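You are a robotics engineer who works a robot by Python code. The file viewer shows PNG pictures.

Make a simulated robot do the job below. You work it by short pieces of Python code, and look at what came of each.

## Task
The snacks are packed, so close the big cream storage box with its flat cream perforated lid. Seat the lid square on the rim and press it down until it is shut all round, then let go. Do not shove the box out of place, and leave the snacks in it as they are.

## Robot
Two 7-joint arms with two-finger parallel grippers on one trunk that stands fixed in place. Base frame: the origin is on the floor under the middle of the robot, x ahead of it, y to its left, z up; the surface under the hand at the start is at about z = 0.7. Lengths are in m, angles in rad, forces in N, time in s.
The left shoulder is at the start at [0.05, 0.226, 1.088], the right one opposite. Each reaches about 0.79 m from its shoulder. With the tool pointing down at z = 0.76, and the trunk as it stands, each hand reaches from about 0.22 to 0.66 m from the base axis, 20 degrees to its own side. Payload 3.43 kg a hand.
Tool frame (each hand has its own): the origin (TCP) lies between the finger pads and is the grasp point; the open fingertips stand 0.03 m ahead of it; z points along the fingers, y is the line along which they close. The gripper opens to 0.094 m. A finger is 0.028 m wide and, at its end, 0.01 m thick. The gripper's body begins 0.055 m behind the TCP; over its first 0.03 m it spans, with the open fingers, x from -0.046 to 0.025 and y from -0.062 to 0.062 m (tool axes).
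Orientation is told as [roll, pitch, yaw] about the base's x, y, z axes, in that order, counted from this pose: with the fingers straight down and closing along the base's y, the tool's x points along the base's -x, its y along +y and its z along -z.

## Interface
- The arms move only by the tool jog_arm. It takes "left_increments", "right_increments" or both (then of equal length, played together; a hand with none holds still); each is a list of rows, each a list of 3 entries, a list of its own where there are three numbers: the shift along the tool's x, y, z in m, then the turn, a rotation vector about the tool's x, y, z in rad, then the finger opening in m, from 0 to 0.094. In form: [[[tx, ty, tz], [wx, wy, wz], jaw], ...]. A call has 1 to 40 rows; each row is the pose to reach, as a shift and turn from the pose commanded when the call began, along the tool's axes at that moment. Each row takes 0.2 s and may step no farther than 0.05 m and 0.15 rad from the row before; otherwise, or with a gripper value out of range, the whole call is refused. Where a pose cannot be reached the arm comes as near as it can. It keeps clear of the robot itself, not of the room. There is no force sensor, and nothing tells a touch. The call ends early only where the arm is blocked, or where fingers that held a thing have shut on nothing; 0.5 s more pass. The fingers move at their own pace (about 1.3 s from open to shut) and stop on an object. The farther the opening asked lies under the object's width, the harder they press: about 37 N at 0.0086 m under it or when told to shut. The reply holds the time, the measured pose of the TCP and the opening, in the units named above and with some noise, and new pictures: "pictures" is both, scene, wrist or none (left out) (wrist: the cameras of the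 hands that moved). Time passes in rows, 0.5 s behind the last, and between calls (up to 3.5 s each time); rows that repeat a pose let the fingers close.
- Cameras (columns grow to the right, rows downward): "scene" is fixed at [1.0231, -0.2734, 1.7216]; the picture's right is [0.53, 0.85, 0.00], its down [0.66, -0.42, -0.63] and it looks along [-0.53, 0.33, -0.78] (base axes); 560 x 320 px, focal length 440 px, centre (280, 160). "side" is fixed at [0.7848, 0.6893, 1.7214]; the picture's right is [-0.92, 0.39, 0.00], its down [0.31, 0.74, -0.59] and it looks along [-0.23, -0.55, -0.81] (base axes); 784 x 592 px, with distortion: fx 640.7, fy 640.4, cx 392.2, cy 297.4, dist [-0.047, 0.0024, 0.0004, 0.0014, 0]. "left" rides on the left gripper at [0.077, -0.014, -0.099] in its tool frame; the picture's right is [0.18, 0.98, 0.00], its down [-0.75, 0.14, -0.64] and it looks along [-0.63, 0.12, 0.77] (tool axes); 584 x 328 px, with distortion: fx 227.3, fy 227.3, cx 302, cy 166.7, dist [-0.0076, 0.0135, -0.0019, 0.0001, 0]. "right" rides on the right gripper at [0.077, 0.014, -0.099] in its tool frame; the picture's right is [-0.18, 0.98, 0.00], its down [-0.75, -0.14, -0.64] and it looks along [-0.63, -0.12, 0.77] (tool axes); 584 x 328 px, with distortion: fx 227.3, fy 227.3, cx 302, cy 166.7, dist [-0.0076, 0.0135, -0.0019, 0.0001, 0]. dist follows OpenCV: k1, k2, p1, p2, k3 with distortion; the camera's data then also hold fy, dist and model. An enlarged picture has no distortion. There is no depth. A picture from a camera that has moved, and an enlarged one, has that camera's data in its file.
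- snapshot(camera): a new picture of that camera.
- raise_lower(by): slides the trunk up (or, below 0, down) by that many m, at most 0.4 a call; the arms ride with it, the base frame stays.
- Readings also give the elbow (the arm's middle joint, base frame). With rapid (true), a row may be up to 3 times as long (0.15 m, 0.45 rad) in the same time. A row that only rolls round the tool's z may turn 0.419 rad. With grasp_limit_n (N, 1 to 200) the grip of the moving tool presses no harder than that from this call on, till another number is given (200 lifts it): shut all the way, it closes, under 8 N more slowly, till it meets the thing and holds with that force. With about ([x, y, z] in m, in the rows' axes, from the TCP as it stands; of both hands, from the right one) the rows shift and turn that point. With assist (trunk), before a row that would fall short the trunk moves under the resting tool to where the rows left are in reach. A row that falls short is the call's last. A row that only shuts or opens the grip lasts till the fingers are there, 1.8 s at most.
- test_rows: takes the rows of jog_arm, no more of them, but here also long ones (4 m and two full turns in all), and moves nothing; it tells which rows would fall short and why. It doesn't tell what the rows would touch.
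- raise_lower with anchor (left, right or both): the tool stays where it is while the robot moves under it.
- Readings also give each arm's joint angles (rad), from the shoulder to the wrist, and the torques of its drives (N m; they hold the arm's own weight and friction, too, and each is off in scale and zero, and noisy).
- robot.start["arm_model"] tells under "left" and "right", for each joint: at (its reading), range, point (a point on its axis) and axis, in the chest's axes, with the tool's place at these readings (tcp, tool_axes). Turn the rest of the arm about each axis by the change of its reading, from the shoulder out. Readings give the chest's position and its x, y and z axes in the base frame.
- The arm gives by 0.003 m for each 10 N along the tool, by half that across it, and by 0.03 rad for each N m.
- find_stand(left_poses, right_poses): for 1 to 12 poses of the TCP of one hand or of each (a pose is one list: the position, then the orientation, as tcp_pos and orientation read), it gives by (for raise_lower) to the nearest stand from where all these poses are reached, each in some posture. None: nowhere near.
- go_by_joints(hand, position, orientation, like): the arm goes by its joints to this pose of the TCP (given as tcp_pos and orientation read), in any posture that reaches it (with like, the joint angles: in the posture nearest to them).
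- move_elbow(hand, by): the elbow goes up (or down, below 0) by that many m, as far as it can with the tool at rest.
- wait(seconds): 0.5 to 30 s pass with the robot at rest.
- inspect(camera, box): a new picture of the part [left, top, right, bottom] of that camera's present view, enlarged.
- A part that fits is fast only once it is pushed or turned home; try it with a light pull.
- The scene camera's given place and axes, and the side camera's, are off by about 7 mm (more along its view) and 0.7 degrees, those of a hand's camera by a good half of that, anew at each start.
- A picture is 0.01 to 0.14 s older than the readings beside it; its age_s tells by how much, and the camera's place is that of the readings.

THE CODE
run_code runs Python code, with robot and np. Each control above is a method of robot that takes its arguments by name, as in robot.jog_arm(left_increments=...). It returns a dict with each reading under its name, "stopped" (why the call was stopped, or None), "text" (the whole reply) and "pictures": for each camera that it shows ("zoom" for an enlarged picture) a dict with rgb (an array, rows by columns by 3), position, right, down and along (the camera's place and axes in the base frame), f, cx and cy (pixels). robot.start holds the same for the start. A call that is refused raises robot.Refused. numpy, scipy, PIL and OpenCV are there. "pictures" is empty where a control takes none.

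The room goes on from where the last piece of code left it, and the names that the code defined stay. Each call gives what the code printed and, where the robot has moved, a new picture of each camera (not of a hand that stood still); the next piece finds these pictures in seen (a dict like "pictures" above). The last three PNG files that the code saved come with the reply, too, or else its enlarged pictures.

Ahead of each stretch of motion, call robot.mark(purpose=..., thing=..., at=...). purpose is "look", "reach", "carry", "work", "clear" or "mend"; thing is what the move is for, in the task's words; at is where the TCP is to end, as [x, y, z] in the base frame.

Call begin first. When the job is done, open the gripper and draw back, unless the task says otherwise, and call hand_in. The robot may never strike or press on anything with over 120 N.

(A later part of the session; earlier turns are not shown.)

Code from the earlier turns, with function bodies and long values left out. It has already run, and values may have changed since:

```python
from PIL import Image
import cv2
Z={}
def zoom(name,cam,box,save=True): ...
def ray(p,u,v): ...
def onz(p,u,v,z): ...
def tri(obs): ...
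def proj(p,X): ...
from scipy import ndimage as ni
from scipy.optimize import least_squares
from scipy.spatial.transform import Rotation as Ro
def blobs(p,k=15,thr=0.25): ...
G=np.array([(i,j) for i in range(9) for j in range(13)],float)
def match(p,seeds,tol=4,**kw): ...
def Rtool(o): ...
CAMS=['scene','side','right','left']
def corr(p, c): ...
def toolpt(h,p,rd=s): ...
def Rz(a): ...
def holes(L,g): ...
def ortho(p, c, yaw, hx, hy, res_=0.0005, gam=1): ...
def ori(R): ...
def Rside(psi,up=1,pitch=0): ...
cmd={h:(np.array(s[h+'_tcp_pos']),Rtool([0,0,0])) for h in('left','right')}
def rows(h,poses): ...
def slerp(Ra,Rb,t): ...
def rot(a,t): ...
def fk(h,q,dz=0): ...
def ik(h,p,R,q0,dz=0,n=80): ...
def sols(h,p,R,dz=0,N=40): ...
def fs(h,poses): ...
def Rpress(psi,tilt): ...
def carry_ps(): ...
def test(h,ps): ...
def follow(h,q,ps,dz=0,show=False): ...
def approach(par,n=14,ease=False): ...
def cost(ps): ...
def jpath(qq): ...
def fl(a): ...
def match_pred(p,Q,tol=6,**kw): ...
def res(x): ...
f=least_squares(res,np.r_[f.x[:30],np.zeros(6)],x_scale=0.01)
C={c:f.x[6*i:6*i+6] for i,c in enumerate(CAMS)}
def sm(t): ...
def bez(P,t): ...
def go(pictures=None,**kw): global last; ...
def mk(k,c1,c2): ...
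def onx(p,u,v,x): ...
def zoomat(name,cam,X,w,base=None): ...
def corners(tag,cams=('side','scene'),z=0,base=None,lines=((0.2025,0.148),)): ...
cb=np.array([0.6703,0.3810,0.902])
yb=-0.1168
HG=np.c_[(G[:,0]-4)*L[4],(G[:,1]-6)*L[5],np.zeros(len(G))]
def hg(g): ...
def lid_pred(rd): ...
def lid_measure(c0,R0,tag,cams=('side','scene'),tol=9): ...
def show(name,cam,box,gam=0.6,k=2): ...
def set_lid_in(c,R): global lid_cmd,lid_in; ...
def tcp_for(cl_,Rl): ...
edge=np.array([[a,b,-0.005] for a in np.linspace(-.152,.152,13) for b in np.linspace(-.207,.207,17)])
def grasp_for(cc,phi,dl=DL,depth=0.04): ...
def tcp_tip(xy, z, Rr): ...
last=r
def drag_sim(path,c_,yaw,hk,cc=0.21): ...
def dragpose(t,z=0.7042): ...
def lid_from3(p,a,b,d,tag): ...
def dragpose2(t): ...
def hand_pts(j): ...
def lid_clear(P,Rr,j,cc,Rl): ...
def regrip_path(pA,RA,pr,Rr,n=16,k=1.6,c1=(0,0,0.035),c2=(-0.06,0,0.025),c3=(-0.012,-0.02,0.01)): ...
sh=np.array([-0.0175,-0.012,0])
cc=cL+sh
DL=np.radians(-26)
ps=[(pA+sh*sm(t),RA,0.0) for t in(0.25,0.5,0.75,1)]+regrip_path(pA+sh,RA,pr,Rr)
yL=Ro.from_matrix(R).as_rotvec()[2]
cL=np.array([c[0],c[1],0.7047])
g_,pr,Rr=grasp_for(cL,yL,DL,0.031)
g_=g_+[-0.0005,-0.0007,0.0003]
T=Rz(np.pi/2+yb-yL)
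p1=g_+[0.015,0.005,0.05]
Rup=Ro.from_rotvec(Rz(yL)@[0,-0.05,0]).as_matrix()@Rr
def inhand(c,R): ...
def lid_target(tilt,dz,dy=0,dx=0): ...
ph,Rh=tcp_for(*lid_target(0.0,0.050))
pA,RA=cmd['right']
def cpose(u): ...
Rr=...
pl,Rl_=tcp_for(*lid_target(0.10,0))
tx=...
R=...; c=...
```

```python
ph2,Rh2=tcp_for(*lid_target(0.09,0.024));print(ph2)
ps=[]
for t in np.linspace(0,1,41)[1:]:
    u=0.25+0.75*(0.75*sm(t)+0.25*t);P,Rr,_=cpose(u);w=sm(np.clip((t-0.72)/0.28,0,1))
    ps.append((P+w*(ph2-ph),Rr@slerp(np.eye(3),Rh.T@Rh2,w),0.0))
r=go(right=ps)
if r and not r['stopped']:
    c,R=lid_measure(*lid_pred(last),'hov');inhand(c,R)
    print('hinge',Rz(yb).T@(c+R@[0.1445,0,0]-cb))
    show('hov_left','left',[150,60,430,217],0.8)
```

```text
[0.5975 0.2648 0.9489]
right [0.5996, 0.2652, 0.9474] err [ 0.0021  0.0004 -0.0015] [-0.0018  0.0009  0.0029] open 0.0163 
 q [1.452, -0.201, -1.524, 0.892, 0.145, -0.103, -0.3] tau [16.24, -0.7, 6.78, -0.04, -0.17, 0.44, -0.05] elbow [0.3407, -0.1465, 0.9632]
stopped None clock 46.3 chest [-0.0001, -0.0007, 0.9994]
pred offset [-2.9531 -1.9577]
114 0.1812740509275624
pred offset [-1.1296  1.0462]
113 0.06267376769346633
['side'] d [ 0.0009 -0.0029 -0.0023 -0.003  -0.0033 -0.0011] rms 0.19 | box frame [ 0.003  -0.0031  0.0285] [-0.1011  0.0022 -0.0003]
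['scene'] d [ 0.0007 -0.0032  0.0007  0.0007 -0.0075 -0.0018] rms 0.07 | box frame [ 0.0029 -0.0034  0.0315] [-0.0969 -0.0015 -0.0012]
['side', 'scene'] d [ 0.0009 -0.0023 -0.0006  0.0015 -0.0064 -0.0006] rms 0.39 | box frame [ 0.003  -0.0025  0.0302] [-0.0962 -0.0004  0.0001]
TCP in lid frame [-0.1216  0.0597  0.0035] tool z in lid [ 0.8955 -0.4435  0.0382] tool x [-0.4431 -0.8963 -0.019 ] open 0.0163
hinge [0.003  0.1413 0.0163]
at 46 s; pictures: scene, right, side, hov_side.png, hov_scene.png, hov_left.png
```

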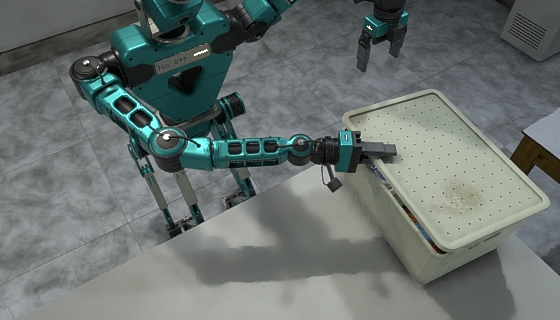

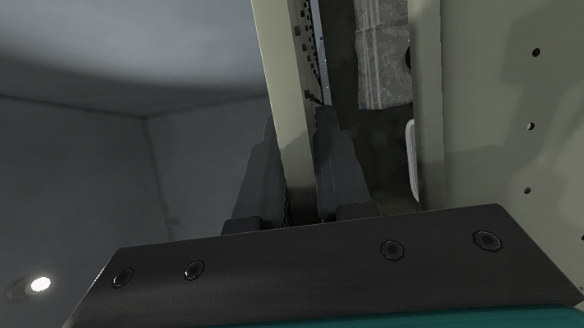

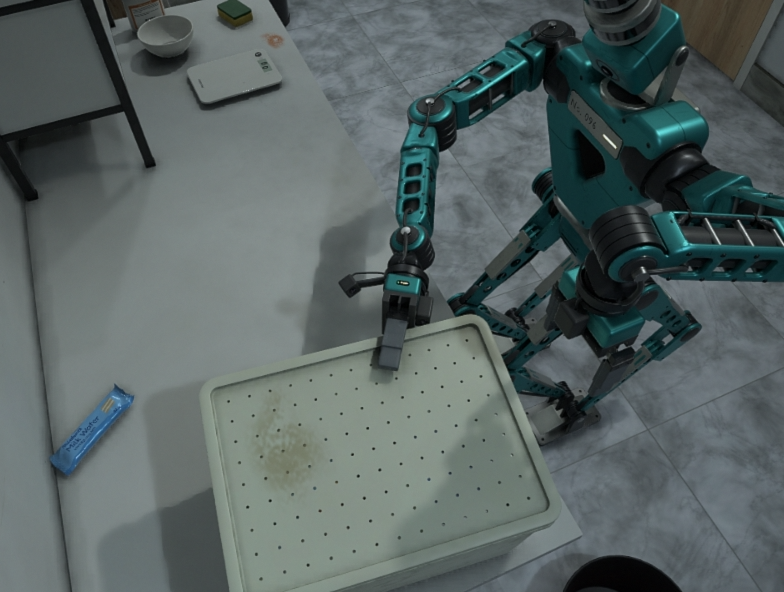

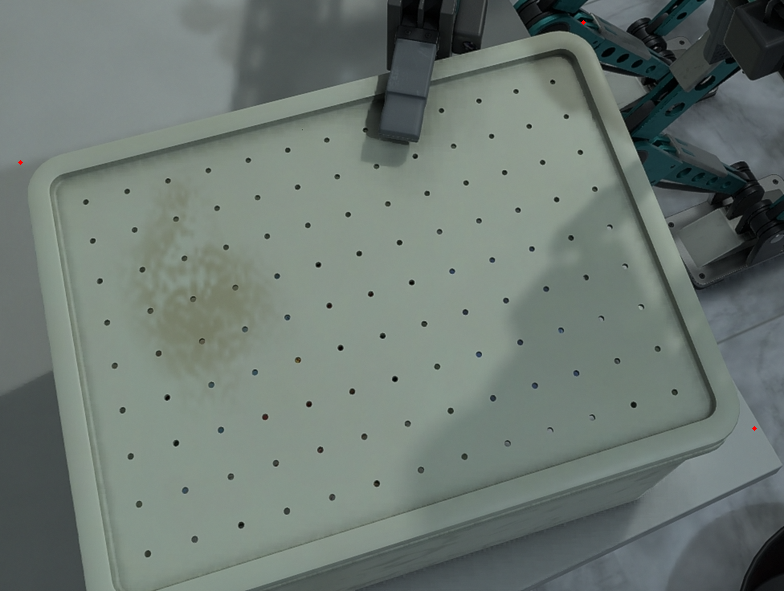

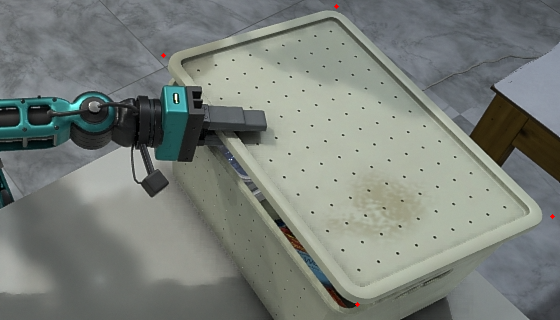

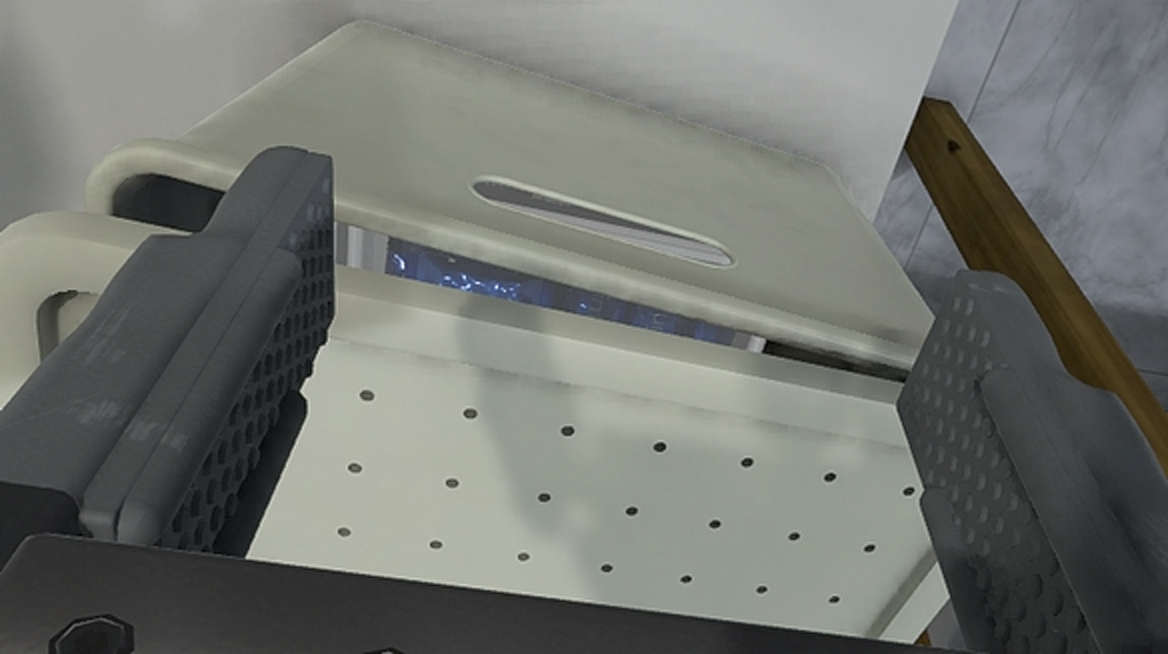

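```python
c_h,R_h=c,R
views={'hov':(c_h,R_h,['side','scene','left']),
 'c1':(cb+Rz(yb)@[-0.0305,-0.5673,-0.0329],Rz(yb)@Ro.from_rotvec([0.0048,-0.0024,-0.98]).as_matrix()@Rz(np.pi/2),['side','scene']),
 'd1m':(np.array([0.6676,-0.0778,0.7048]),Rz(0.2377),['side','scene']),
 'd3m':(np.array([0.4868,-0.2631,0.7047]),Rz(0.3046),['side','scene'])}
EX=[]
for k,(n,(c0,R0,cams)) in enumerate(views.items()):
    for cam in cams:
        p=Z[n+'_'+cam];g,uv=match_pred(p,proj(corr(p,C[cam]),HG@R0.T+c0),tol=9,thr=0.2);EX.append((k,cam,p,g,uv))
V=list(views.values())
def vpose(x,k):
    d=x[36+6*k:42+6*k];return V[k][0]+d[:3],Ro.from_rotvec(d[3:]).as_matrix()@V[k][1]
def res2(x):
    r=[res(x[:36])];Lx=x[24:30]
    for k,cam,p,g,uv in EX:
        cc,RR=vpose(x,k);i=CAMS.index(cam)
        H=np.c_[(g[:,0]-4)*Lx[4],(g[:,1]-6)*Lx[5],np.zeros(len(g))]
        r.append(((proj(corr(p,x[6*i:6*i+6]+(x[60:66] if cam=='left' else 0)),H@RR.T+cc)-uv)/0.3).ravel())
    for k in(2,3):
        cc,RR=vpose(x,k);r.append([(cc[2]-Lx[2])/0.0002,RR[2,0]/0.0005,RR[2,1]/0.0005])
    r.append(x[60:66]/np.array([.0005]*3+[.001]*3))
    return np.concatenate(r)
f2=least_squares(res2,np.r_[f.x,np.zeros(30)],x_scale=0.01)
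print(f2.cost,f2.x[:24].reshape(4,6),f2.x[24:30],f2.x[36:].reshape(-1,6))
C_old=C;C={c_:f2.x[6*i:6*i+6] for i,c_ in enumerate(CAMS)};L=f2.x[24:30];HG=hg(G)
c,R=vpose(f2.x,0);inhand(c,R)
# rim inner edges from the stored corner views
def rim_edges(tag):
    out=[]
    for cam in('side','scene'):
        for sx,sy in((-1,-1),(-1,1),(1,-1),(1,1)):
            p=corr(Z[f'{tag}_{cam}_{sx}_{sy}'],C[cam]);g=cv2.cvtColor(p['rgb'],cv2.COLOR_RGB2GRAY).astype(np.float32)
            for ax in(0,1):
                n=np.arange(-0.003,0.003,0.0001)
                if ax==0: Pl=np.array([[[sx*(0.195+d),sy*t,-0.002] for d in n] for t in np.linspace(0.095,0.115,30)])
                else: Pl=np.array([[[sx*t,sy*(0.1407+d),-0.002] for d in n] for t in np.linspace(0.15,0.17,30)])
                uv=proj(p,Pl.reshape(-1,3)@Rz(yb).T+cb).reshape(30,-1,2).astype(np.float32)
                if uv[...,1].max()>g.shape[0]-2: continue
                pr_=np.median(cv2.remap(g,uv[...,0],uv[...,1],cv2.INTER_LINEAR),0);i=ni.gaussian_filter1d(pr_,2,order=1).argmax()
                out.append((cam,sx,sy,ax,p,uv[15,i]))
    return out
E=rim_edges('rim2')
def rr(x):
    r=[]
    for cam,sx,sy,ax,p,uv in E:
        X=Rz(x[3]).T@(onz(p,*uv,x[2])-x[:3]);r.append(X[ax]-(sx,sy)[ax]*x[4+ax])
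    return np.array(r)*1000
fb=least_squares(rr,[cb[0],cb[1],0.9,yb,0.195,0.1407],x_scale=0.01);print(fb.x,np.round(fb.fun,2))
Bc=np.r_[fb.x[:2],fb.x[2]+0.002]
print('lid in box',Rz(fb.x[3]).T@(c-Bc),'hinge',Rz(fb.x[3]).T@(c+R@[0.1445,0,0]-Bc),Ro.from_matrix(Rz(fb.x[3]).T@R@Rz(-np.pi/2)).as_rotvec())
show('hov_right','right',[230,0,500,220],0.6)
```

```text
pred offset [-0.2787  0.2001]
114 0.18127405352024575
pred offset [-0.3113 -0.4214]
113 0.0626737663205423
pred offset [ 0.5705 -1.4141]
22 0.126613576632597
pred offset [-0.2174  0.2359]
115 0.051236723306082234
pred offset [-0.4043 -0.4876]
104 0.09528354123899467
pred offset [ 0.0872 -0.0805]
115 0.05287100250063314
pred offset [0.0123 0.0691]
80 0.04842949082804346
pred offset [ 0.0801 -0.0793]
117 0.047931967287147804
pred offset [0.012  0.0516]
101 0.07187066744884592
153.24882895485294 [[ 0.0027 -0.0066 -0.0063 -0.0036 -0.0085  0.0016]
 [ 0.0029  0.0022  0.003  -0.0047  0.0065  0.0056]
 [-0.0018 -0.0006  0.0149  0.0044  0.0048  0.007 ]
 [-0.0015  0.0029  0.001  -0.0012 -0.0001 -0.0044]] [ 0.51   -0.2091  0.7045 -0.0012  0.0289  0.0284] [[ 0.      0.     -0.0009 -0.0024  0.0036 -0.0004]
 [ 0.0003  0.0001 -0.      0.0005 -0.0007  0.0006]
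 [ 0.0001  0.     -0.0003 -0.0001 -0.0001  0.0006]
 [ 0.      0.0001 -0.0002  0.0001 -0.0001  0.0006]
 [-0.0004  0.      0.0001 -0.0003 -0.      0.0006]]
TCP in lid frame [-0.1218  0.0597  0.0039] tool z in lid [ 0.8954 -0.4433  0.0422] tool x [-0.443  -0.8964 -0.0173] open 0.0163
[ 0.6699  0.3809  0.899  -0.1188  0.1963  0.1412] [-0.2  -0.19  0.17 -0.57 -0.12  0.46 -0.65 -0.72 -0.46  0.75  0.96  0.65
  0.19  0.12 -0.39]
lid in box [ 0.0034 -0.0023  0.0303] hinge [0.0031 0.1415 0.016 ] [-0.099   0.0028  0.0019]
at 46 s; pictures: hov_right.png
```

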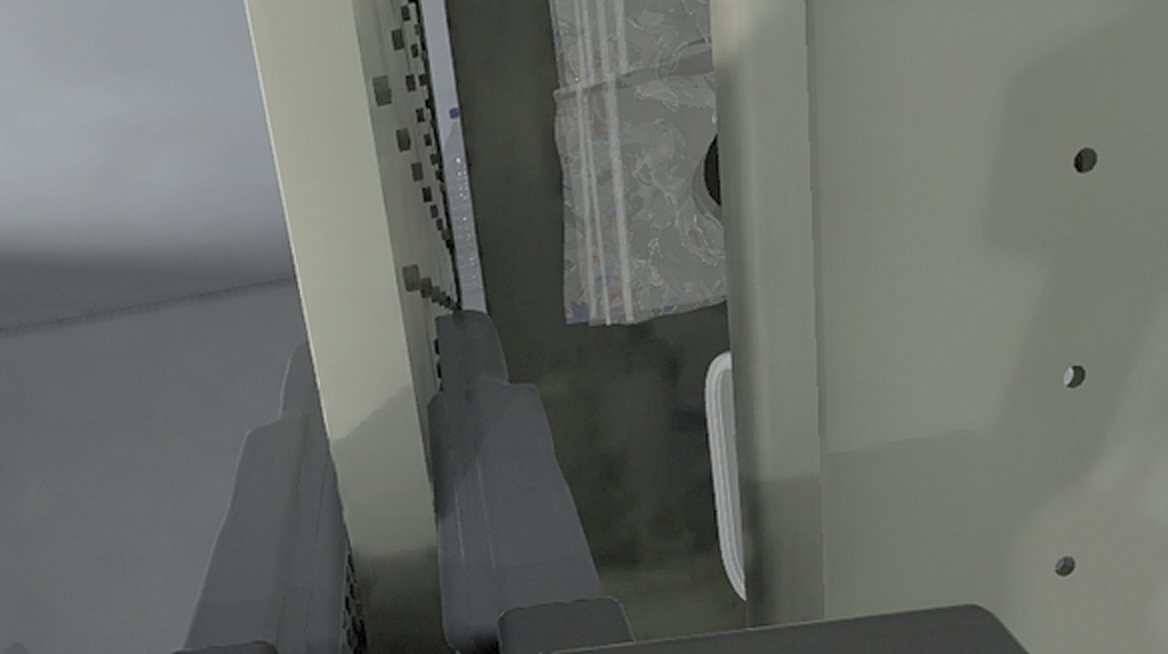

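```python
cb=np.array([0.6699,0.3809,0.901]);yb=-0.118
set_lid_in(c,R)
def moveto(h,P,Rr,j,n):
    pA,RA=cmd[h];return [(pA+(P-pA)*sm(t),slerp(RA,Rr,sm(t)),j) for t in np.linspace(0,1,n+1)[1:]]
def report(c,R):
    print('centre',Rz(yb).T@(c-cb),'hinge',Rz(yb).T@(c+R@[0.1445,0,0]-cb),'rot',Ro.from_matrix(Rz(yb).T@R@Rz(-np.pi/2)).as_rotvec())
    print('corner z (near-right, near-left, far-right, far-left)',[round(1000*(c+R@[a,b,0]-cb)[2],1) for b in(0.2,-0.2) for a in(-0.145,0.145)])
P,Rr=tcp_for(*lid_target(0.10,0.012))
go(right=moveto('right',P,Rr,0.0,4))
c,R=lid_measure(*lid_pred(last),'hov2');report(c,R)
```

```text
right [0.5955, 0.2684, 0.94] err [0.0011 0.0001 0.0001] [-0.0005  0.0036  0.0039] open 0.0163 
 q [1.421, -0.209, -1.503, 0.894, 0.117, -0.112, -0.314] tau [16.0, -0.61, 6.24, -0.66, -0.06, 0.48, -0.09] elbow [0.3407, -0.1441, 0.9556]
stopped None clock 48.1 chest [-0.0002, -0.0007, 0.9994]
pred offset [-0.4056  1.3542]
115 0.16706774184534315
pred offset [0.3653 0.3796]
113 0.07234945476039925
['side'] d [ 0.0005  0.0005 -0.0006  0.0003 -0.0004 -0.0005] rms 0.17 | box frame [-0.0006  0.0009  0.0224] [-0.0987  0.0024  0.0006]
['scene'] d [ 0.0006  0.0002 -0.0003  0.0001  0.0002 -0.0001] rms 0.07 | box frame [-0.0005  0.0006  0.0226] [-0.099   0.0031  0.001 ]
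['side', 'scene'] d [ 0.0005  0.0005 -0.0006  0.0003 -0.0001 -0.0005] rms 0.14 | box frame [-0.0007  0.0009  0.0223] [-0.0987  0.0028  0.0006]
centre [-0.0007  0.0009  0.0223] hinge [-0.0008  0.1447  0.008 ] rot [-0.0987  0.0028  0.0006]
corner z (near-right, near-left, far-right, far-left) [np.float64(37.1), np.float64(8.6), np.float64(36.0), np.float64(7.4)]
at 48 s; pictures: scene, right, side, hov2_side.png, hov2_scene.png
```

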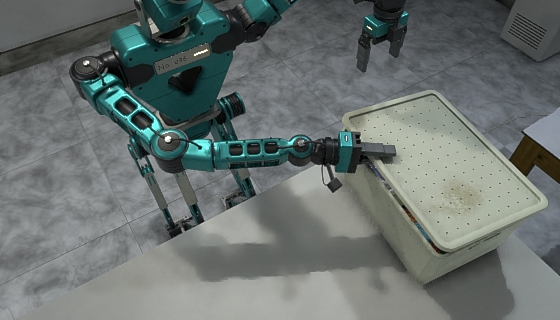

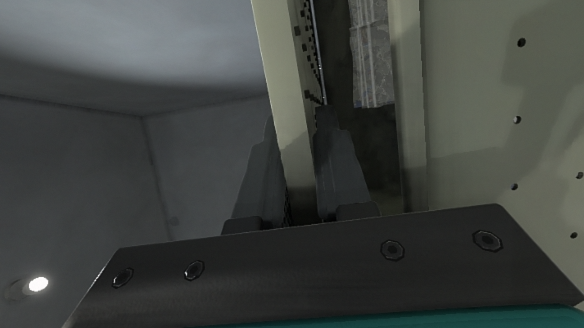

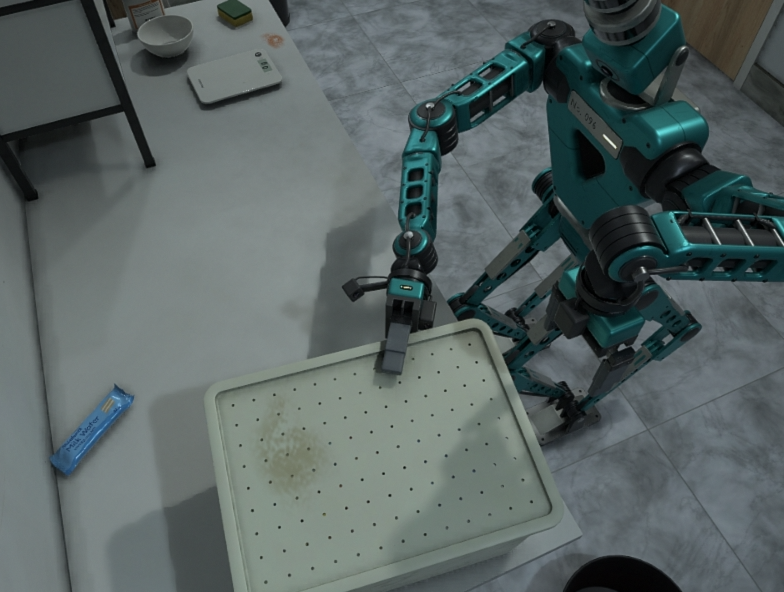

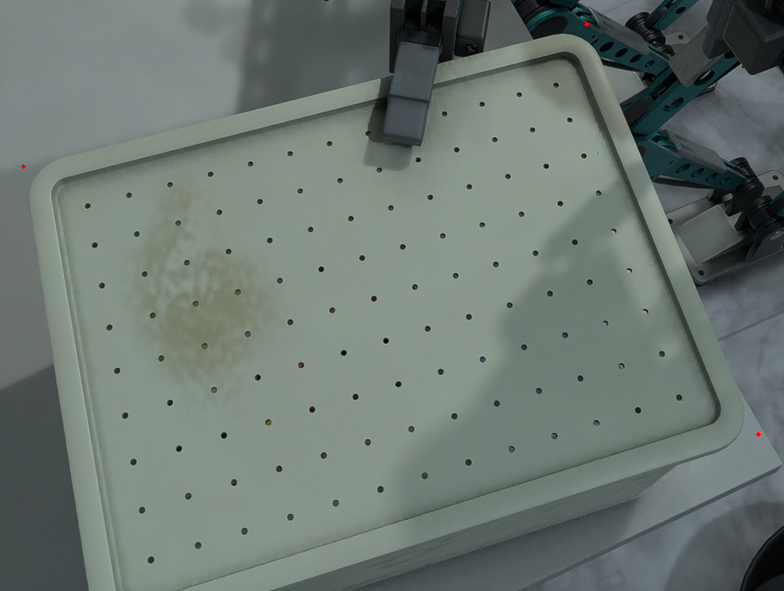

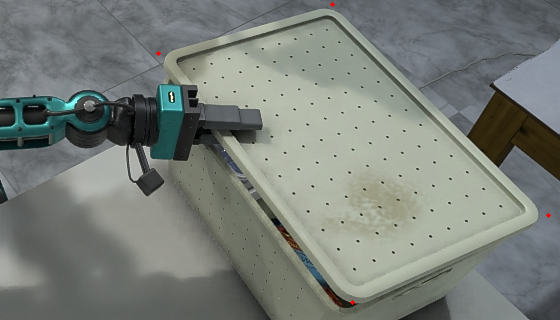

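```python
set_lid_in(c,R)
P,Rr=tcp_for(*lid_target(0.10,0.0003,0,-0.0002))
print(P-cmd['right'][0])
go(right=moveto('right',P,Rr,0.0,5))
c,R=lid_measure(*lid_pred(last),'set');report(c,R)
show('set_right','right',[230,0,500,220],0.6);show('set_left','left',[150,60,430,217],0.8)
```

```text
[ 0.0003 -0.0002 -0.0126]
right [0.5963, 0.2679, 0.9271] err [ 0.0016 -0.0003 -0.0003] [ 0.0026 -0.0007 -0.0005] open 0.0163 
 q [1.374, -0.216, -1.468, 0.876, 0.07, -0.098, -0.337] tau [16.1, -1.36, 5.67, 0.6, -0.17, 0.43, -0.23] elbow [0.3373, -0.141, 0.9439]
stopped None clock 49.4 chest [-0.0001, -0.0007, 0.9994]
pred offset [0.9182 0.7223]
114 0.14326044919735936
pred offset [-0.0896 -0.2923]
113 0.06699178637281794
['side'] d [-0.0004  0.0005 -0.0003 -0.0012  0.0008  0.0048] rms 0.14 | box frame [0.0004 0.0007 0.0098] [-0.0977 -0.0032  0.0003]
['scene'] d [-0.0004  0.0003 -0.     -0.0007  0.002   0.0049] rms 0.07 | box frame [0.0005 0.0005 0.01  ] [-0.0974 -0.002   0.0004]
['side', 'scene'] d [-0.0004  0.0005 -0.0003 -0.0007  0.0015  0.0047] rms 0.12 | box frame [0.0004 0.0007 0.0098] [-0.0973 -0.0025  0.0001]
centre [0.0004 0.0007 0.0098] hinge [ 0.0004  0.1445 -0.0043] rot [-0.0973 -0.0025  0.0001]
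corner z (near-right, near-left, far-right, far-left) [np.float64(23.3), np.float64(-4.8), np.float64(24.3), np.float64(-3.8)]
at 49 s; pictures: scene, right, side, set_scene.png, set_right.png, set_left.png
```

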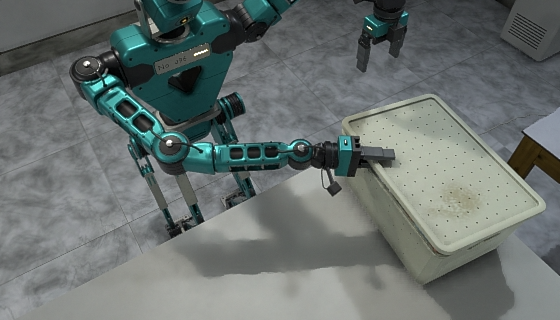

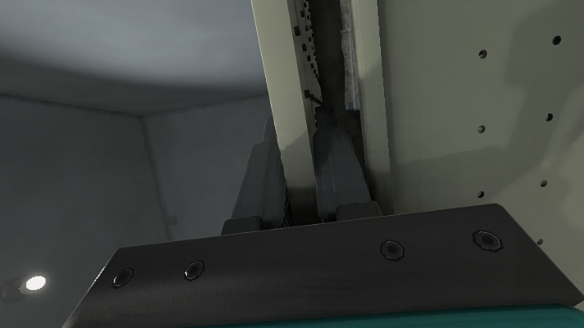

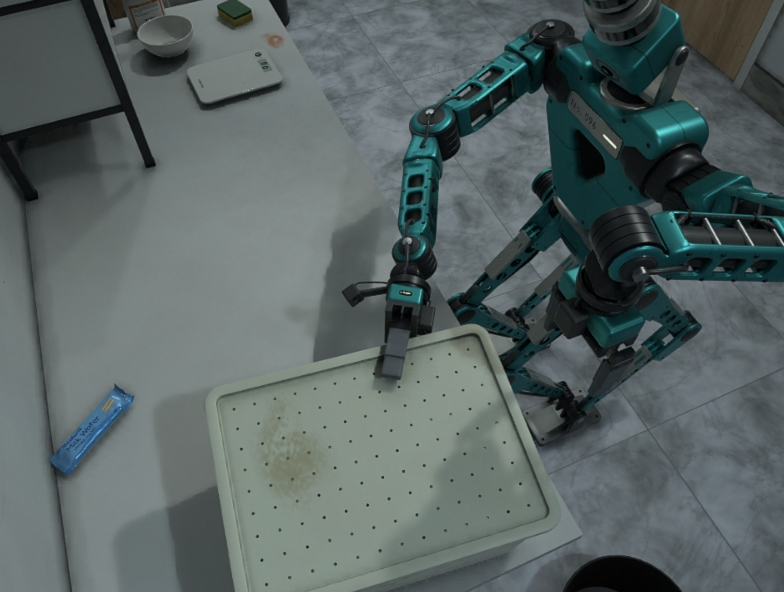

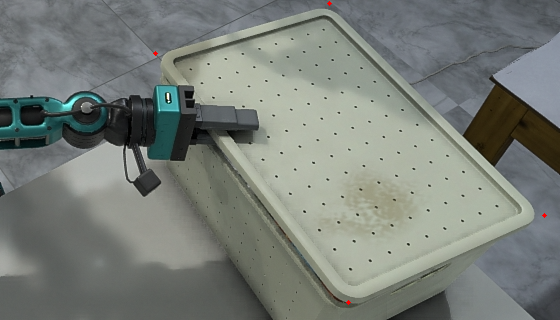

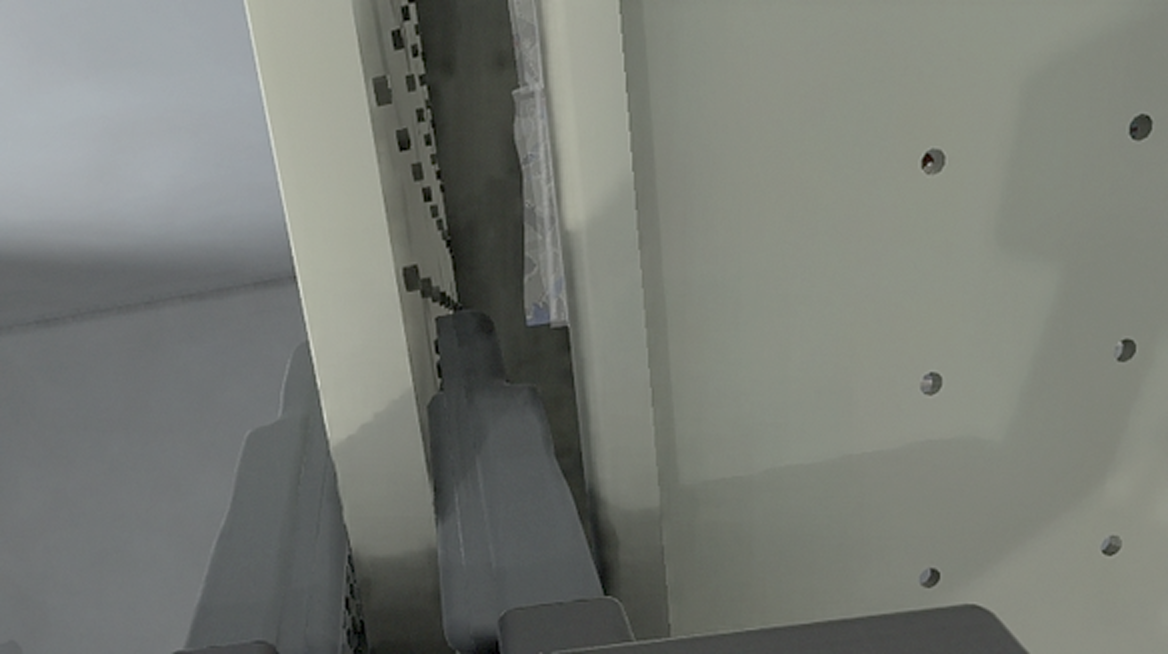

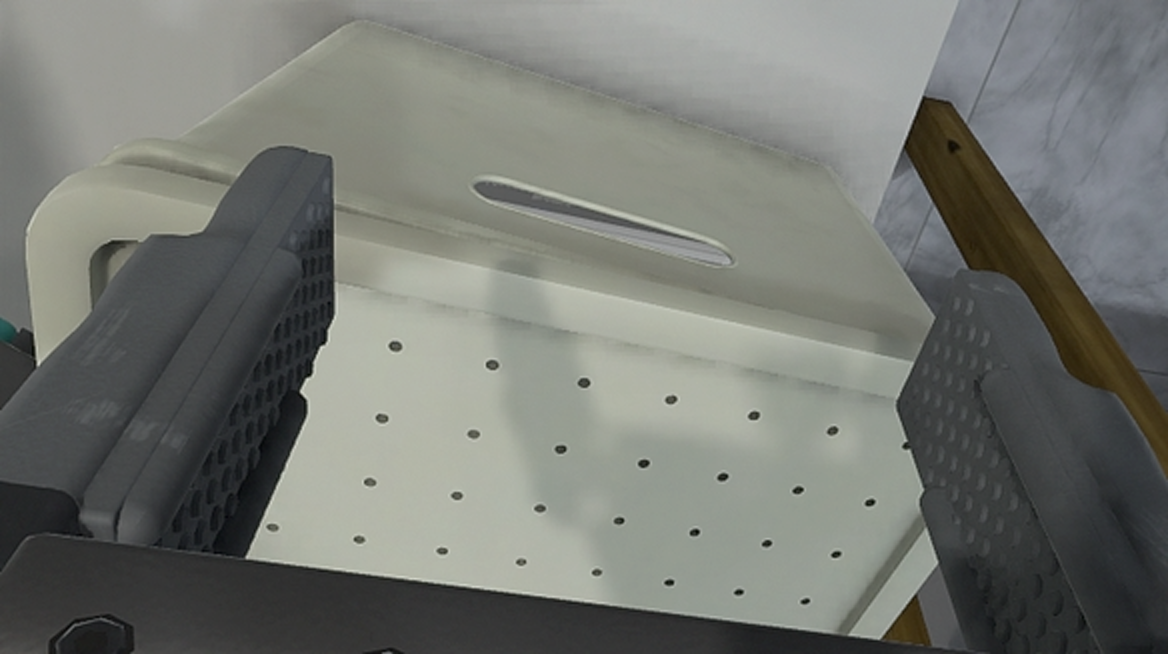

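```python
pA,RA=cmd['right'];Rb=Rz(yb)
way=[(0,0,0.002,0.024),(0,0,0.004,0.024),(0,-0.001,0.0042,0.024),(0,-0.006,0.0045,0.024),(0,-0.015,0.005,0.024),(0,-0.026,0.0055,0.024),(0,-0.037,0.0055,0.024),(0,-0.045,0.003,0.024),(0,-0.052,0.0012,0.024),(0,-0.059,0.001,0.024),(0,-0.068,0.001,0.024),(-0.003,-0.082,0.003,0.024),(-0.008,-0.097,0.006,0.024),(-0.012,-0.105,0.008,0.024)]
ps=[(pA+Rb@w[:3],RA,w[3]) for w in way]
robot.mark(purpose='clear',thing='flat cream perforated lid',at=fl(ps[-1][0]))
go(right=ps)
Rl0=Rz(yb+np.pi/2)
c,R=lid_measure(cb+[0,0,-0.003],Rl0,'rel');report(c,R)
show('rel_right','right',[230,0,500,220],0.6);show('rel_left','left',[150,60,430,217],0.8)
```

```text
right [0.5711, 0.1674, 0.9344] err [ 0.0007  0.0021 -0.001 ] [ 0.0026 -0.0007 -0.0005] open 0.0241 
 q [1.367, 0.182, -1.473, 1.41, 0.093, -0.236, -0.326] tau [14.0, -0.12, 7.08, 0.0, -0.31, 0.33, -0.14] elbow [0.3454, -0.2626, 0.9361]
stopped None clock 53.2 chest [-0.0003, -0.0008, 0.9994]
pred offset [-0.2247  0.2391]
116 0.13802591140556042
pred offset [-0.3445  0.4159]
117 0.06561874582245587
['side'] d [ 0.0001 -0.0002 -0.0008  0.     -0.0004  0.0016] rms 0.14 | box frame [ 0.0001 -0.0002 -0.0038] [ 0.0001 -0.0004  0.0016]
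['scene'] d [ 0.0001 -0.0006 -0.0004  0.0002  0.0008  0.0016] rms 0.07 | box frame [ 0.0002 -0.0006 -0.0034] [0.0001 0.0008 0.0016]
['side', 'scene'] d [ 0.     -0.0002 -0.0008  0.0003  0.0003  0.0014] rms 0.12 | box frame [ 0.0001 -0.0002 -0.0038] [0.0003 0.0004 0.0014]
centre [ 0.0001 -0.0002 -0.0038] hinge [-0.0001  0.1443 -0.0038] rot [0.0003 0.0004 0.0014]
corner z (near-right, near-left, far-right, far-left) [np.float64(-3.8), np.float64(-3.7), np.float64(-3.9), np.float64(-3.8)]
at 53 s; pictures: scene, right, side, rel_scene.png, rel_right.png, rel_left.png
```

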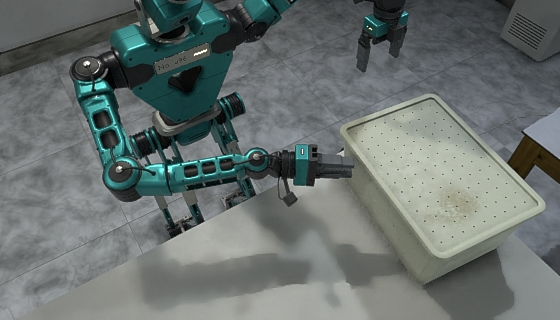

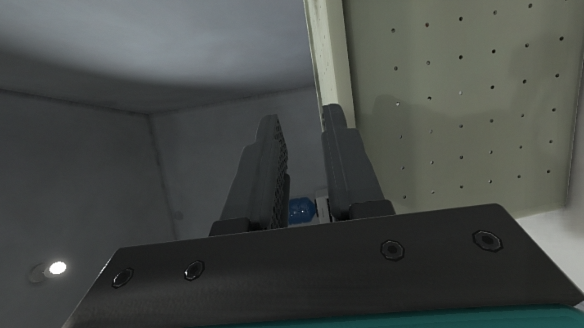

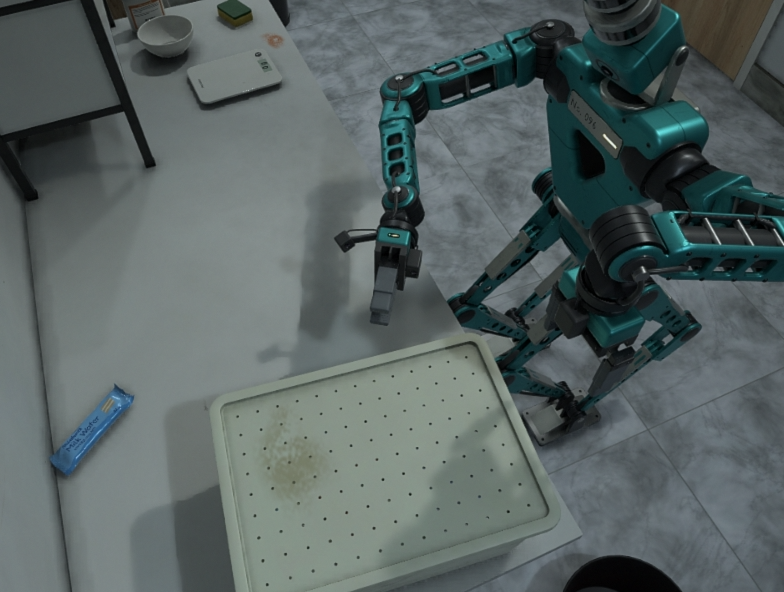

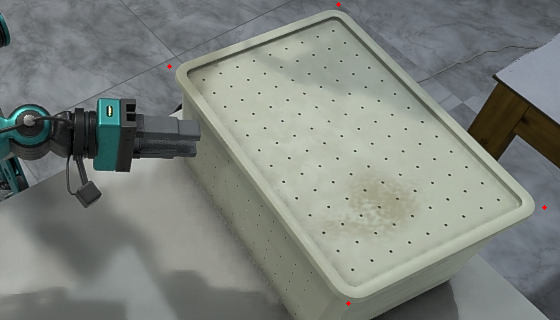

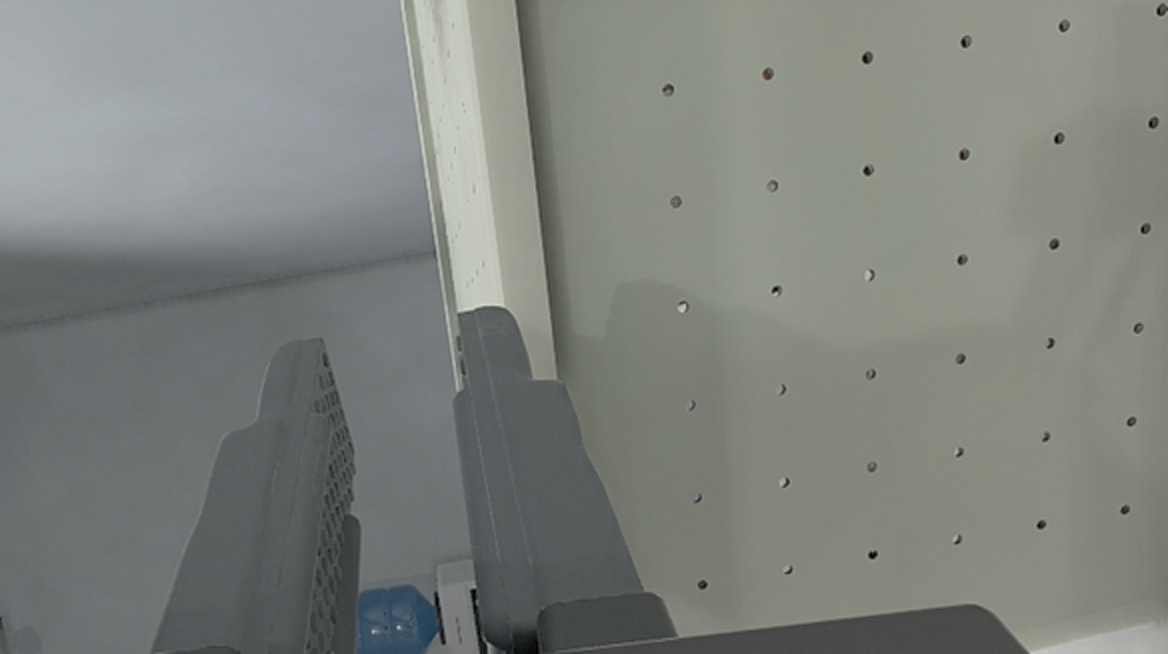

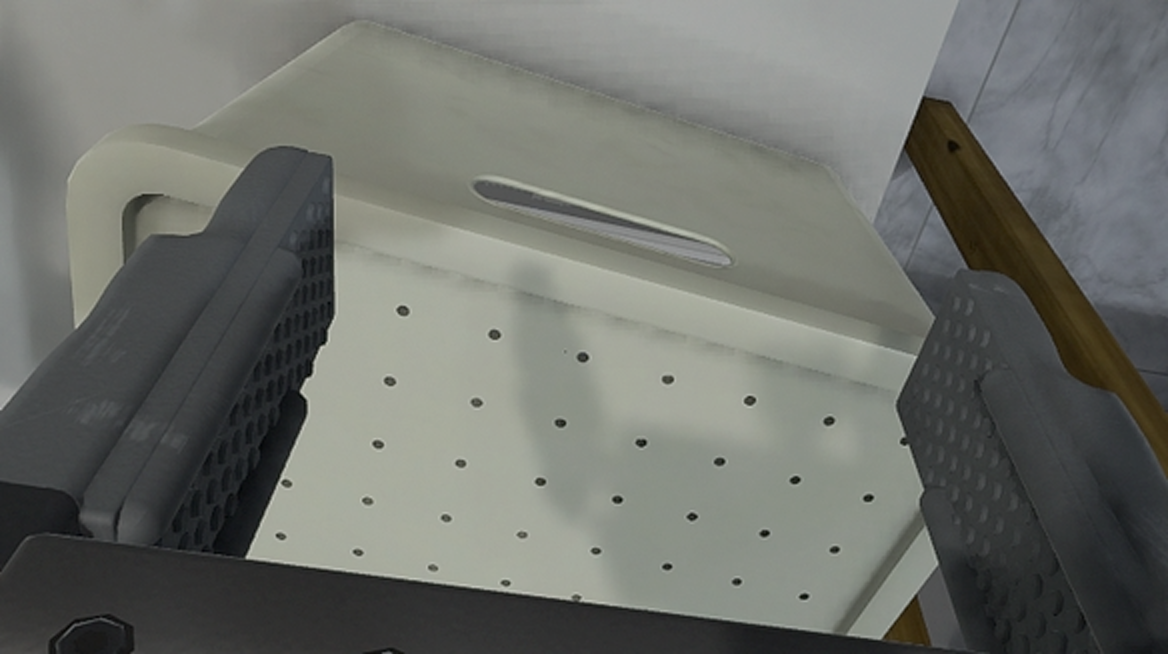

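```python
def skirt_gap(tag):
    p=zoom(tag,'right',[310,0,430,67],False);g=cv2.cvtColor(p['rgb'],cv2.COLOR_RGB2GRAY).astype(np.float32)
    pc=corr(p,C['right']);n=Rz(yb)[:,1]
    def onwall(u,v,y):
        o_,d=ray(pc,u,v);return o_+d*(y-(o_-cb)@n)/(d@n)
    zs=[]
    for v in range(20,300,40):
        pr_=ni.gaussian_filter1d(g[v-2:v+3].mean(0),1.5,order=1);i=100+pr_[100:260].argmin()
        u=i+0.5*(pr_[i-1]-pr_[i+1])/(pr_[i-1]-2*pr_[i]+pr_[i+1]);zs.append(onwall(u,v,-0.152)[2])
    B=blobs(p,k=30,thr=0.15);hz=[onwall(u,v,-0.139)[2] for u,v in B if u>300]
    print('skirt bottom z',np.round(1000*np.array(zs),2),'holes z',np.round(1000*np.array(hz),2))
    Image.fromarray(p['rgb']).save(tag+'.png')
skirt_gap('sk0')
ZP=0.8972
def press_pose(a,b,h,tilt=25,ztop=ZP):
    tip=cb+Rz(yb)@[a,b,0];psi=np.arctan2(tip[1]-0.226,tip[0]-0.05)*0.7;Rr=Rpress(psi,np.radians(tilt));t=np.radians(tilt)
    tip[2]=ztop+h
    if h<0: tip+=np.array([np.cos(psi),np.sin(psi),0])*(-h)*np.sin(t)*np.cos(t)/(1+np.cos(t)**2)
    return tip-Rr@[0.013,0,0.0295],Rr
P1,R1=press_pose(0,0,0.006);P2,_=press_pose(0,0,-0.010)
pA,RA=cmd['left']
robot.mark(purpose='reach',thing='flat cream perforated lid',at=fl(P1))
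ps=[(bez([pA,pA+[0.14,0,-0.01],P1+[0,0,0.07],P1],sm(t)),slerp(RA,R1,sm(t)),0.094*max(0,1-1.5*t)) for t in np.linspace(0,1,16)[1:]]
r0=go(left=ps)
def force(r0,r1,h='left'):
    q=np.array(r1[h+'_joint angles']);P,Rr,pts,axs=fk(h,q,-0.09);J=np.cross(axs,P+0.03*Rr[:,2]-pts)
    return np.linalg.lstsq(J,np.array(r1[h+'_joint torques'])-np.array(r0[h+'_joint torques']),rcond=None)[0]
if r0 and not r0['stopped']:
    robot.mark(purpose='work',thing='flat cream perforated lid',at=fl(P2))
    r1=go(left=moveto('left',P2,R1,0.0,5));print('force',force(r0,r1))
    c,R=lid_measure(cb+[0,0,-0.0038],Rl0,'pr1');report(c,R);skirt_gap('sk1')
```

```text
skirt bottom z [893.35 893.36 893.37 893.37 893.36 893.38 893.39] holes z [829.72 854.74]
NOT RUN: left hand would fall short: row 11, 12 (row 11: joint 1, 2 at its end (1 is at the shoulder); short by 0.02 m and 0.035 rad; another posture of the arm reaches the last pose; with assist the robot looks for a place from which the rows are in reach)
at 53 s; pictures: scene, side, sk0.png
```

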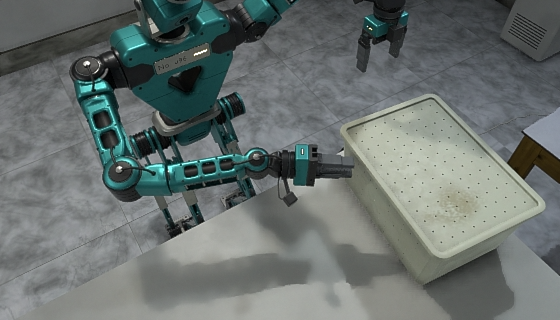

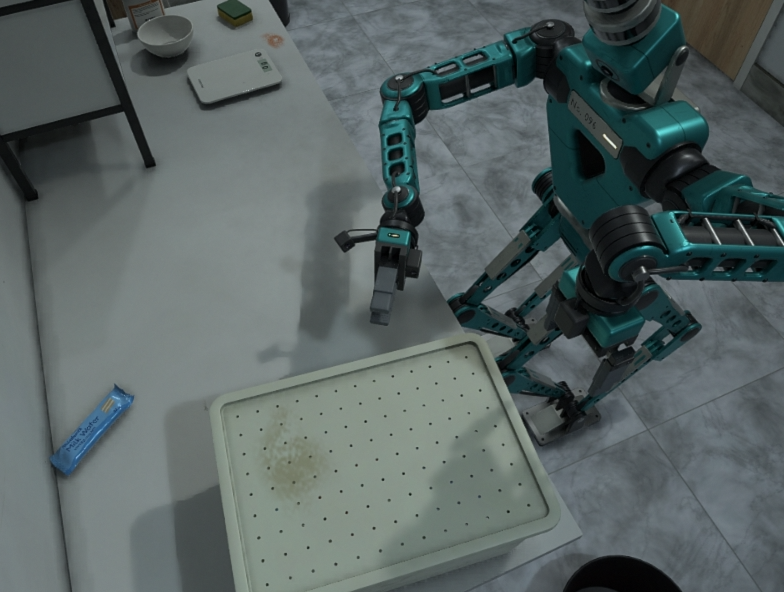

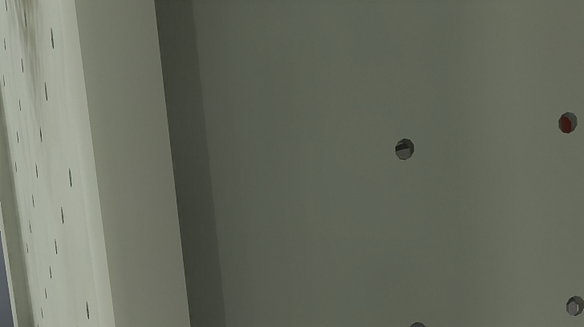

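```python
qL=np.array(last['left_joint angles']);print(qL)
for tilt in(25,35,45):
    P1,R1=press_pose(0,0,0.006,tilt);P2,_=press_pose(0,0,-0.012,tilt)
    for c1,c2,k in(([0.14,0,-0.01],[0,0,0.07],1),([0.10,0,-0.06],[-0.01,0,0.03],1.3),([0.08,0,-0.09],[-0.03,0,0.02],1.6),([0.08,-0.03,-0.09],[-0.03,-0.02,0.02],1.6)):
        ps=[(bez([pA,pA+c1,P1+c2,P1],sm(t)),slerp(RA,R1,sm(min(1,k*t))),0.0) for t in np.linspace(0,1,16)[1:]]+[(P2,R1,0)]
        more=[press_pose(a,b,0.0,t_)+(0,) for a,b,t_ in((0.11,0,55),(-0.15,0,25))]
        print(tilt,c1,k,test('left',ps+more)['text'][:130])
for tilt in(25,35):
    P1,R1=press_pose(0,0,0.006,tilt)
    for q in sols('left',P1,R1,-0.089,N=60)[::2]: print(tilt,np.round(q,2),np.round(fk('left',q,-0.089)[2][3],2))
```

```text
[-0.297  2.206  0.553  1.52   2.175 -1.756  0.279]
25 [0.14, 0, -0.01] 1 left hand would fall short: row 11, 12, 17 (row 11: joint 1, 2 at its end (1 is at the shoulder); short by 0.02 m and 0.035 rad; a
25 [0.1, 0, -0.06] 1.3 left hand would fall short: row 17 (row 17: joint 1, 2 at its end (1 is at the shoulder); short by 0.095 m and 0.524 rad; another 
25 [0.08, 0, -0.09] 1.6 left hand would fall short: row 17 (row 17: joint 1, 2 at its end (1 is at the shoulder); short by 0.095 m and 0.524 rad; another 
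25 [0.08, -0.03, -0.09] 1.6 left hand would fall short: row 17 (row 17: joint 1, 2 at its end (1 is at the shoulder); short by 0.095 m and 0.524 rad; another 
35 [0.14, 0, -0.01] 1 left hand would fall short: row 17 (row 17: joint 1, 2 at its end (1 is at the shoulder); short by 0.039 m and 0.14 rad; another p
35 [0.1, 0, -0.06] 1.3 left hand would fall short: row 17 (row 17: joint 1, 2 at its end (1 is at the shoulder); short by 0.039 m and 0.14 rad; another p
35 [0.08, 0, -0.09] 1.6 left hand would fall short: row 17 (row 17: joint 1, 2 at its end (1 is at the shoulder); short by 0.039 m and 0.14 rad; another p
35 [0.08, -0.03, -0.09] 1.6 left hand would fall short: row 17 (row 17: joint 1, 2 at its end (1 is at the shoulder); short by 0.039 m and 0.14 rad; another p
45 [0.14, 0, -0.01] 1 left hand would fall short: row 17 (row 17: joint 1, 2 at its end (1 is at the shoulder); short by 0.031 m and 0.052 rad; another 
45 [0.1, 0, -0.06] 1.3 left hand would fall short: row 17 (row 17: joint 1, 2 at its end (1 is at the shoulder); short by 0.031 m and 0.052 rad; another 
45 [0.08, 0, -0.09] 1.6 left hand would fall short: row 17 (row 17: joint 1, 2 at its end (1 is at the shoulder); short by 0.031 m and 0.052 rad; another 
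45 [0.08, -0.03, -0.09] 1.6 left hand would fall short: row 17 (row 17: joint 1, 2 at its end (1 is at the shoulder); short by 0.031 m and 0.052 rad; another 
25 [ 1.66 -0.11  1.29  0.77 -1.22 -1.45 -0.47] [0.35 0.21 1.03]
25 [ 1.55 -0.06  0.98  0.77 -0.93 -1.56 -0.41] [0.35 0.22 1.01]
25 [ 1.48  0.    0.73  0.77 -0.68 -1.63 -0.34] [0.35 0.24 0.99]
25 [ 2.1   0.05  2.57  0.77 -2.54 -0.99 -0.31] [0.32 0.25 1.14]
25 [ 1.38  0.23  0.11  0.77 -0.03 -1.72 -0.1 ] [0.34 0.3  0.96]
25 [ 1.38  0.28 -0.03  0.77  0.12 -1.72 -0.04] [0.34 0.31 0.96]
25 [ 2.05  0.53 -2.39  0.77  2.14 -1.09  0.25] [0.3  0.37 1.11]
25 [ 1.95  0.59 -2.06  0.77  1.85 -1.19  0.3 ] [0.3  0.38 1.09]
25 [ 1.61  0.61 -1.16  0.77  1.15 -1.48  0.28] [0.31 0.38 1.02]
25 [ 1.7   0.63 -1.39  0.77  1.33 -1.41  0.31] [0.3  0.39 1.04]
25 [ 1.66 -0.11  1.27  0.77  1.93  1.46  2.68] [0.35 0.21 1.03]
25 [ 1.9  -0.11  1.91  0.78  1.33  1.21  2.66] [0.34 0.21 1.09]
25 [ 1.56 -0.07  1.01  0.78  2.18  1.55  2.73] [0.35 0.22 1.01]
25 [ 1.5   0.54 -0.79  0.78 -2.29  1.59 -2.93] [0.32 0.37 0.99]
25 [ 1.62  0.61 -1.19  0.77 -1.97  1.47 -2.85] [0.31 0.38 1.02]
25 [ 1.75  0.63 -1.52  0.77 -1.72  1.37 -2.83] [0.3  0.39 1.05]
35 [ 1.69 -0.27  1.46  1.09 -1.23 -1.27 -0.68] [0.35 0.16 1.04]
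35 [ 1.41 -0.16  0.9   1.09 -0.77 -1.52 -0.51] [0.35 0.19 0.96]
35 [ 2.21 -0.03  2.57  1.09 -2.34 -0.69 -0.53] [0.3  0.23 1.17]
35 [ 2.21 -0.03  2.57  1.09 -2.34 -0.69 -0.53] [0.3  0.23 1.17]
35 [ 1.26  0.03  0.47  1.09 -0.35 -1.65 -0.3 ] [0.34 0.24 0.92]
35 [ 1.2   0.36 -0.1   1.09  0.26 -1.67  0.05] [0.32 0.33 0.91]
35 [ 1.29  0.6  -0.59  1.09  0.7  -1.55  0.29] [0.3  0.39 0.95]
35 [ 1.56  0.77 -1.21  1.09  1.13 -1.33  0.45] [0.28 0.42 1.  ]
35 [ 1.92  0.77 -1.9   1.09  1.53 -1.07  0.52] [0.27 0.42 1.07]
35 [ 1.8   0.79 -1.67  1.09  1.4  -1.16  0.51] [0.27 0.43 1.05]
35 [-0.92  2.57  0.52  1.09  2.12 -0.77  0.42] [0.27 0.38 1.14]
35 [ 2.06 -0.18  2.19  1.09  1.28  0.88  2.45] [0.32 0.19 1.13]
35 [ 1.31 -0.06  0.64  1.09  2.62  1.61  2.75] [0.35 0.22 0.94]
35 [ 2.21  0.6  -2.57  1.09 -1.08  0.79 -2.7 ] [0.27 0.39 1.14]
35 [ 2.21  0.6  -2.57  1.09 -1.08  0.79 -2.7 ] [0.27 0.39 1.14]
35 [ 1.48  0.74 -1.04  1.09 -2.12  1.39 -2.72] [0.29 0.42 0.99]
35 [ 1.64  0.78 -1.35  1.09 -1.93  1.28 -2.66] [0.28 0.43 1.02]
35 [-0.95  2.52  0.63  1.09 -1.13  0.81 -2.69] [0.27 0.39 1.13]
at 53 s; pictures: scene, side
```

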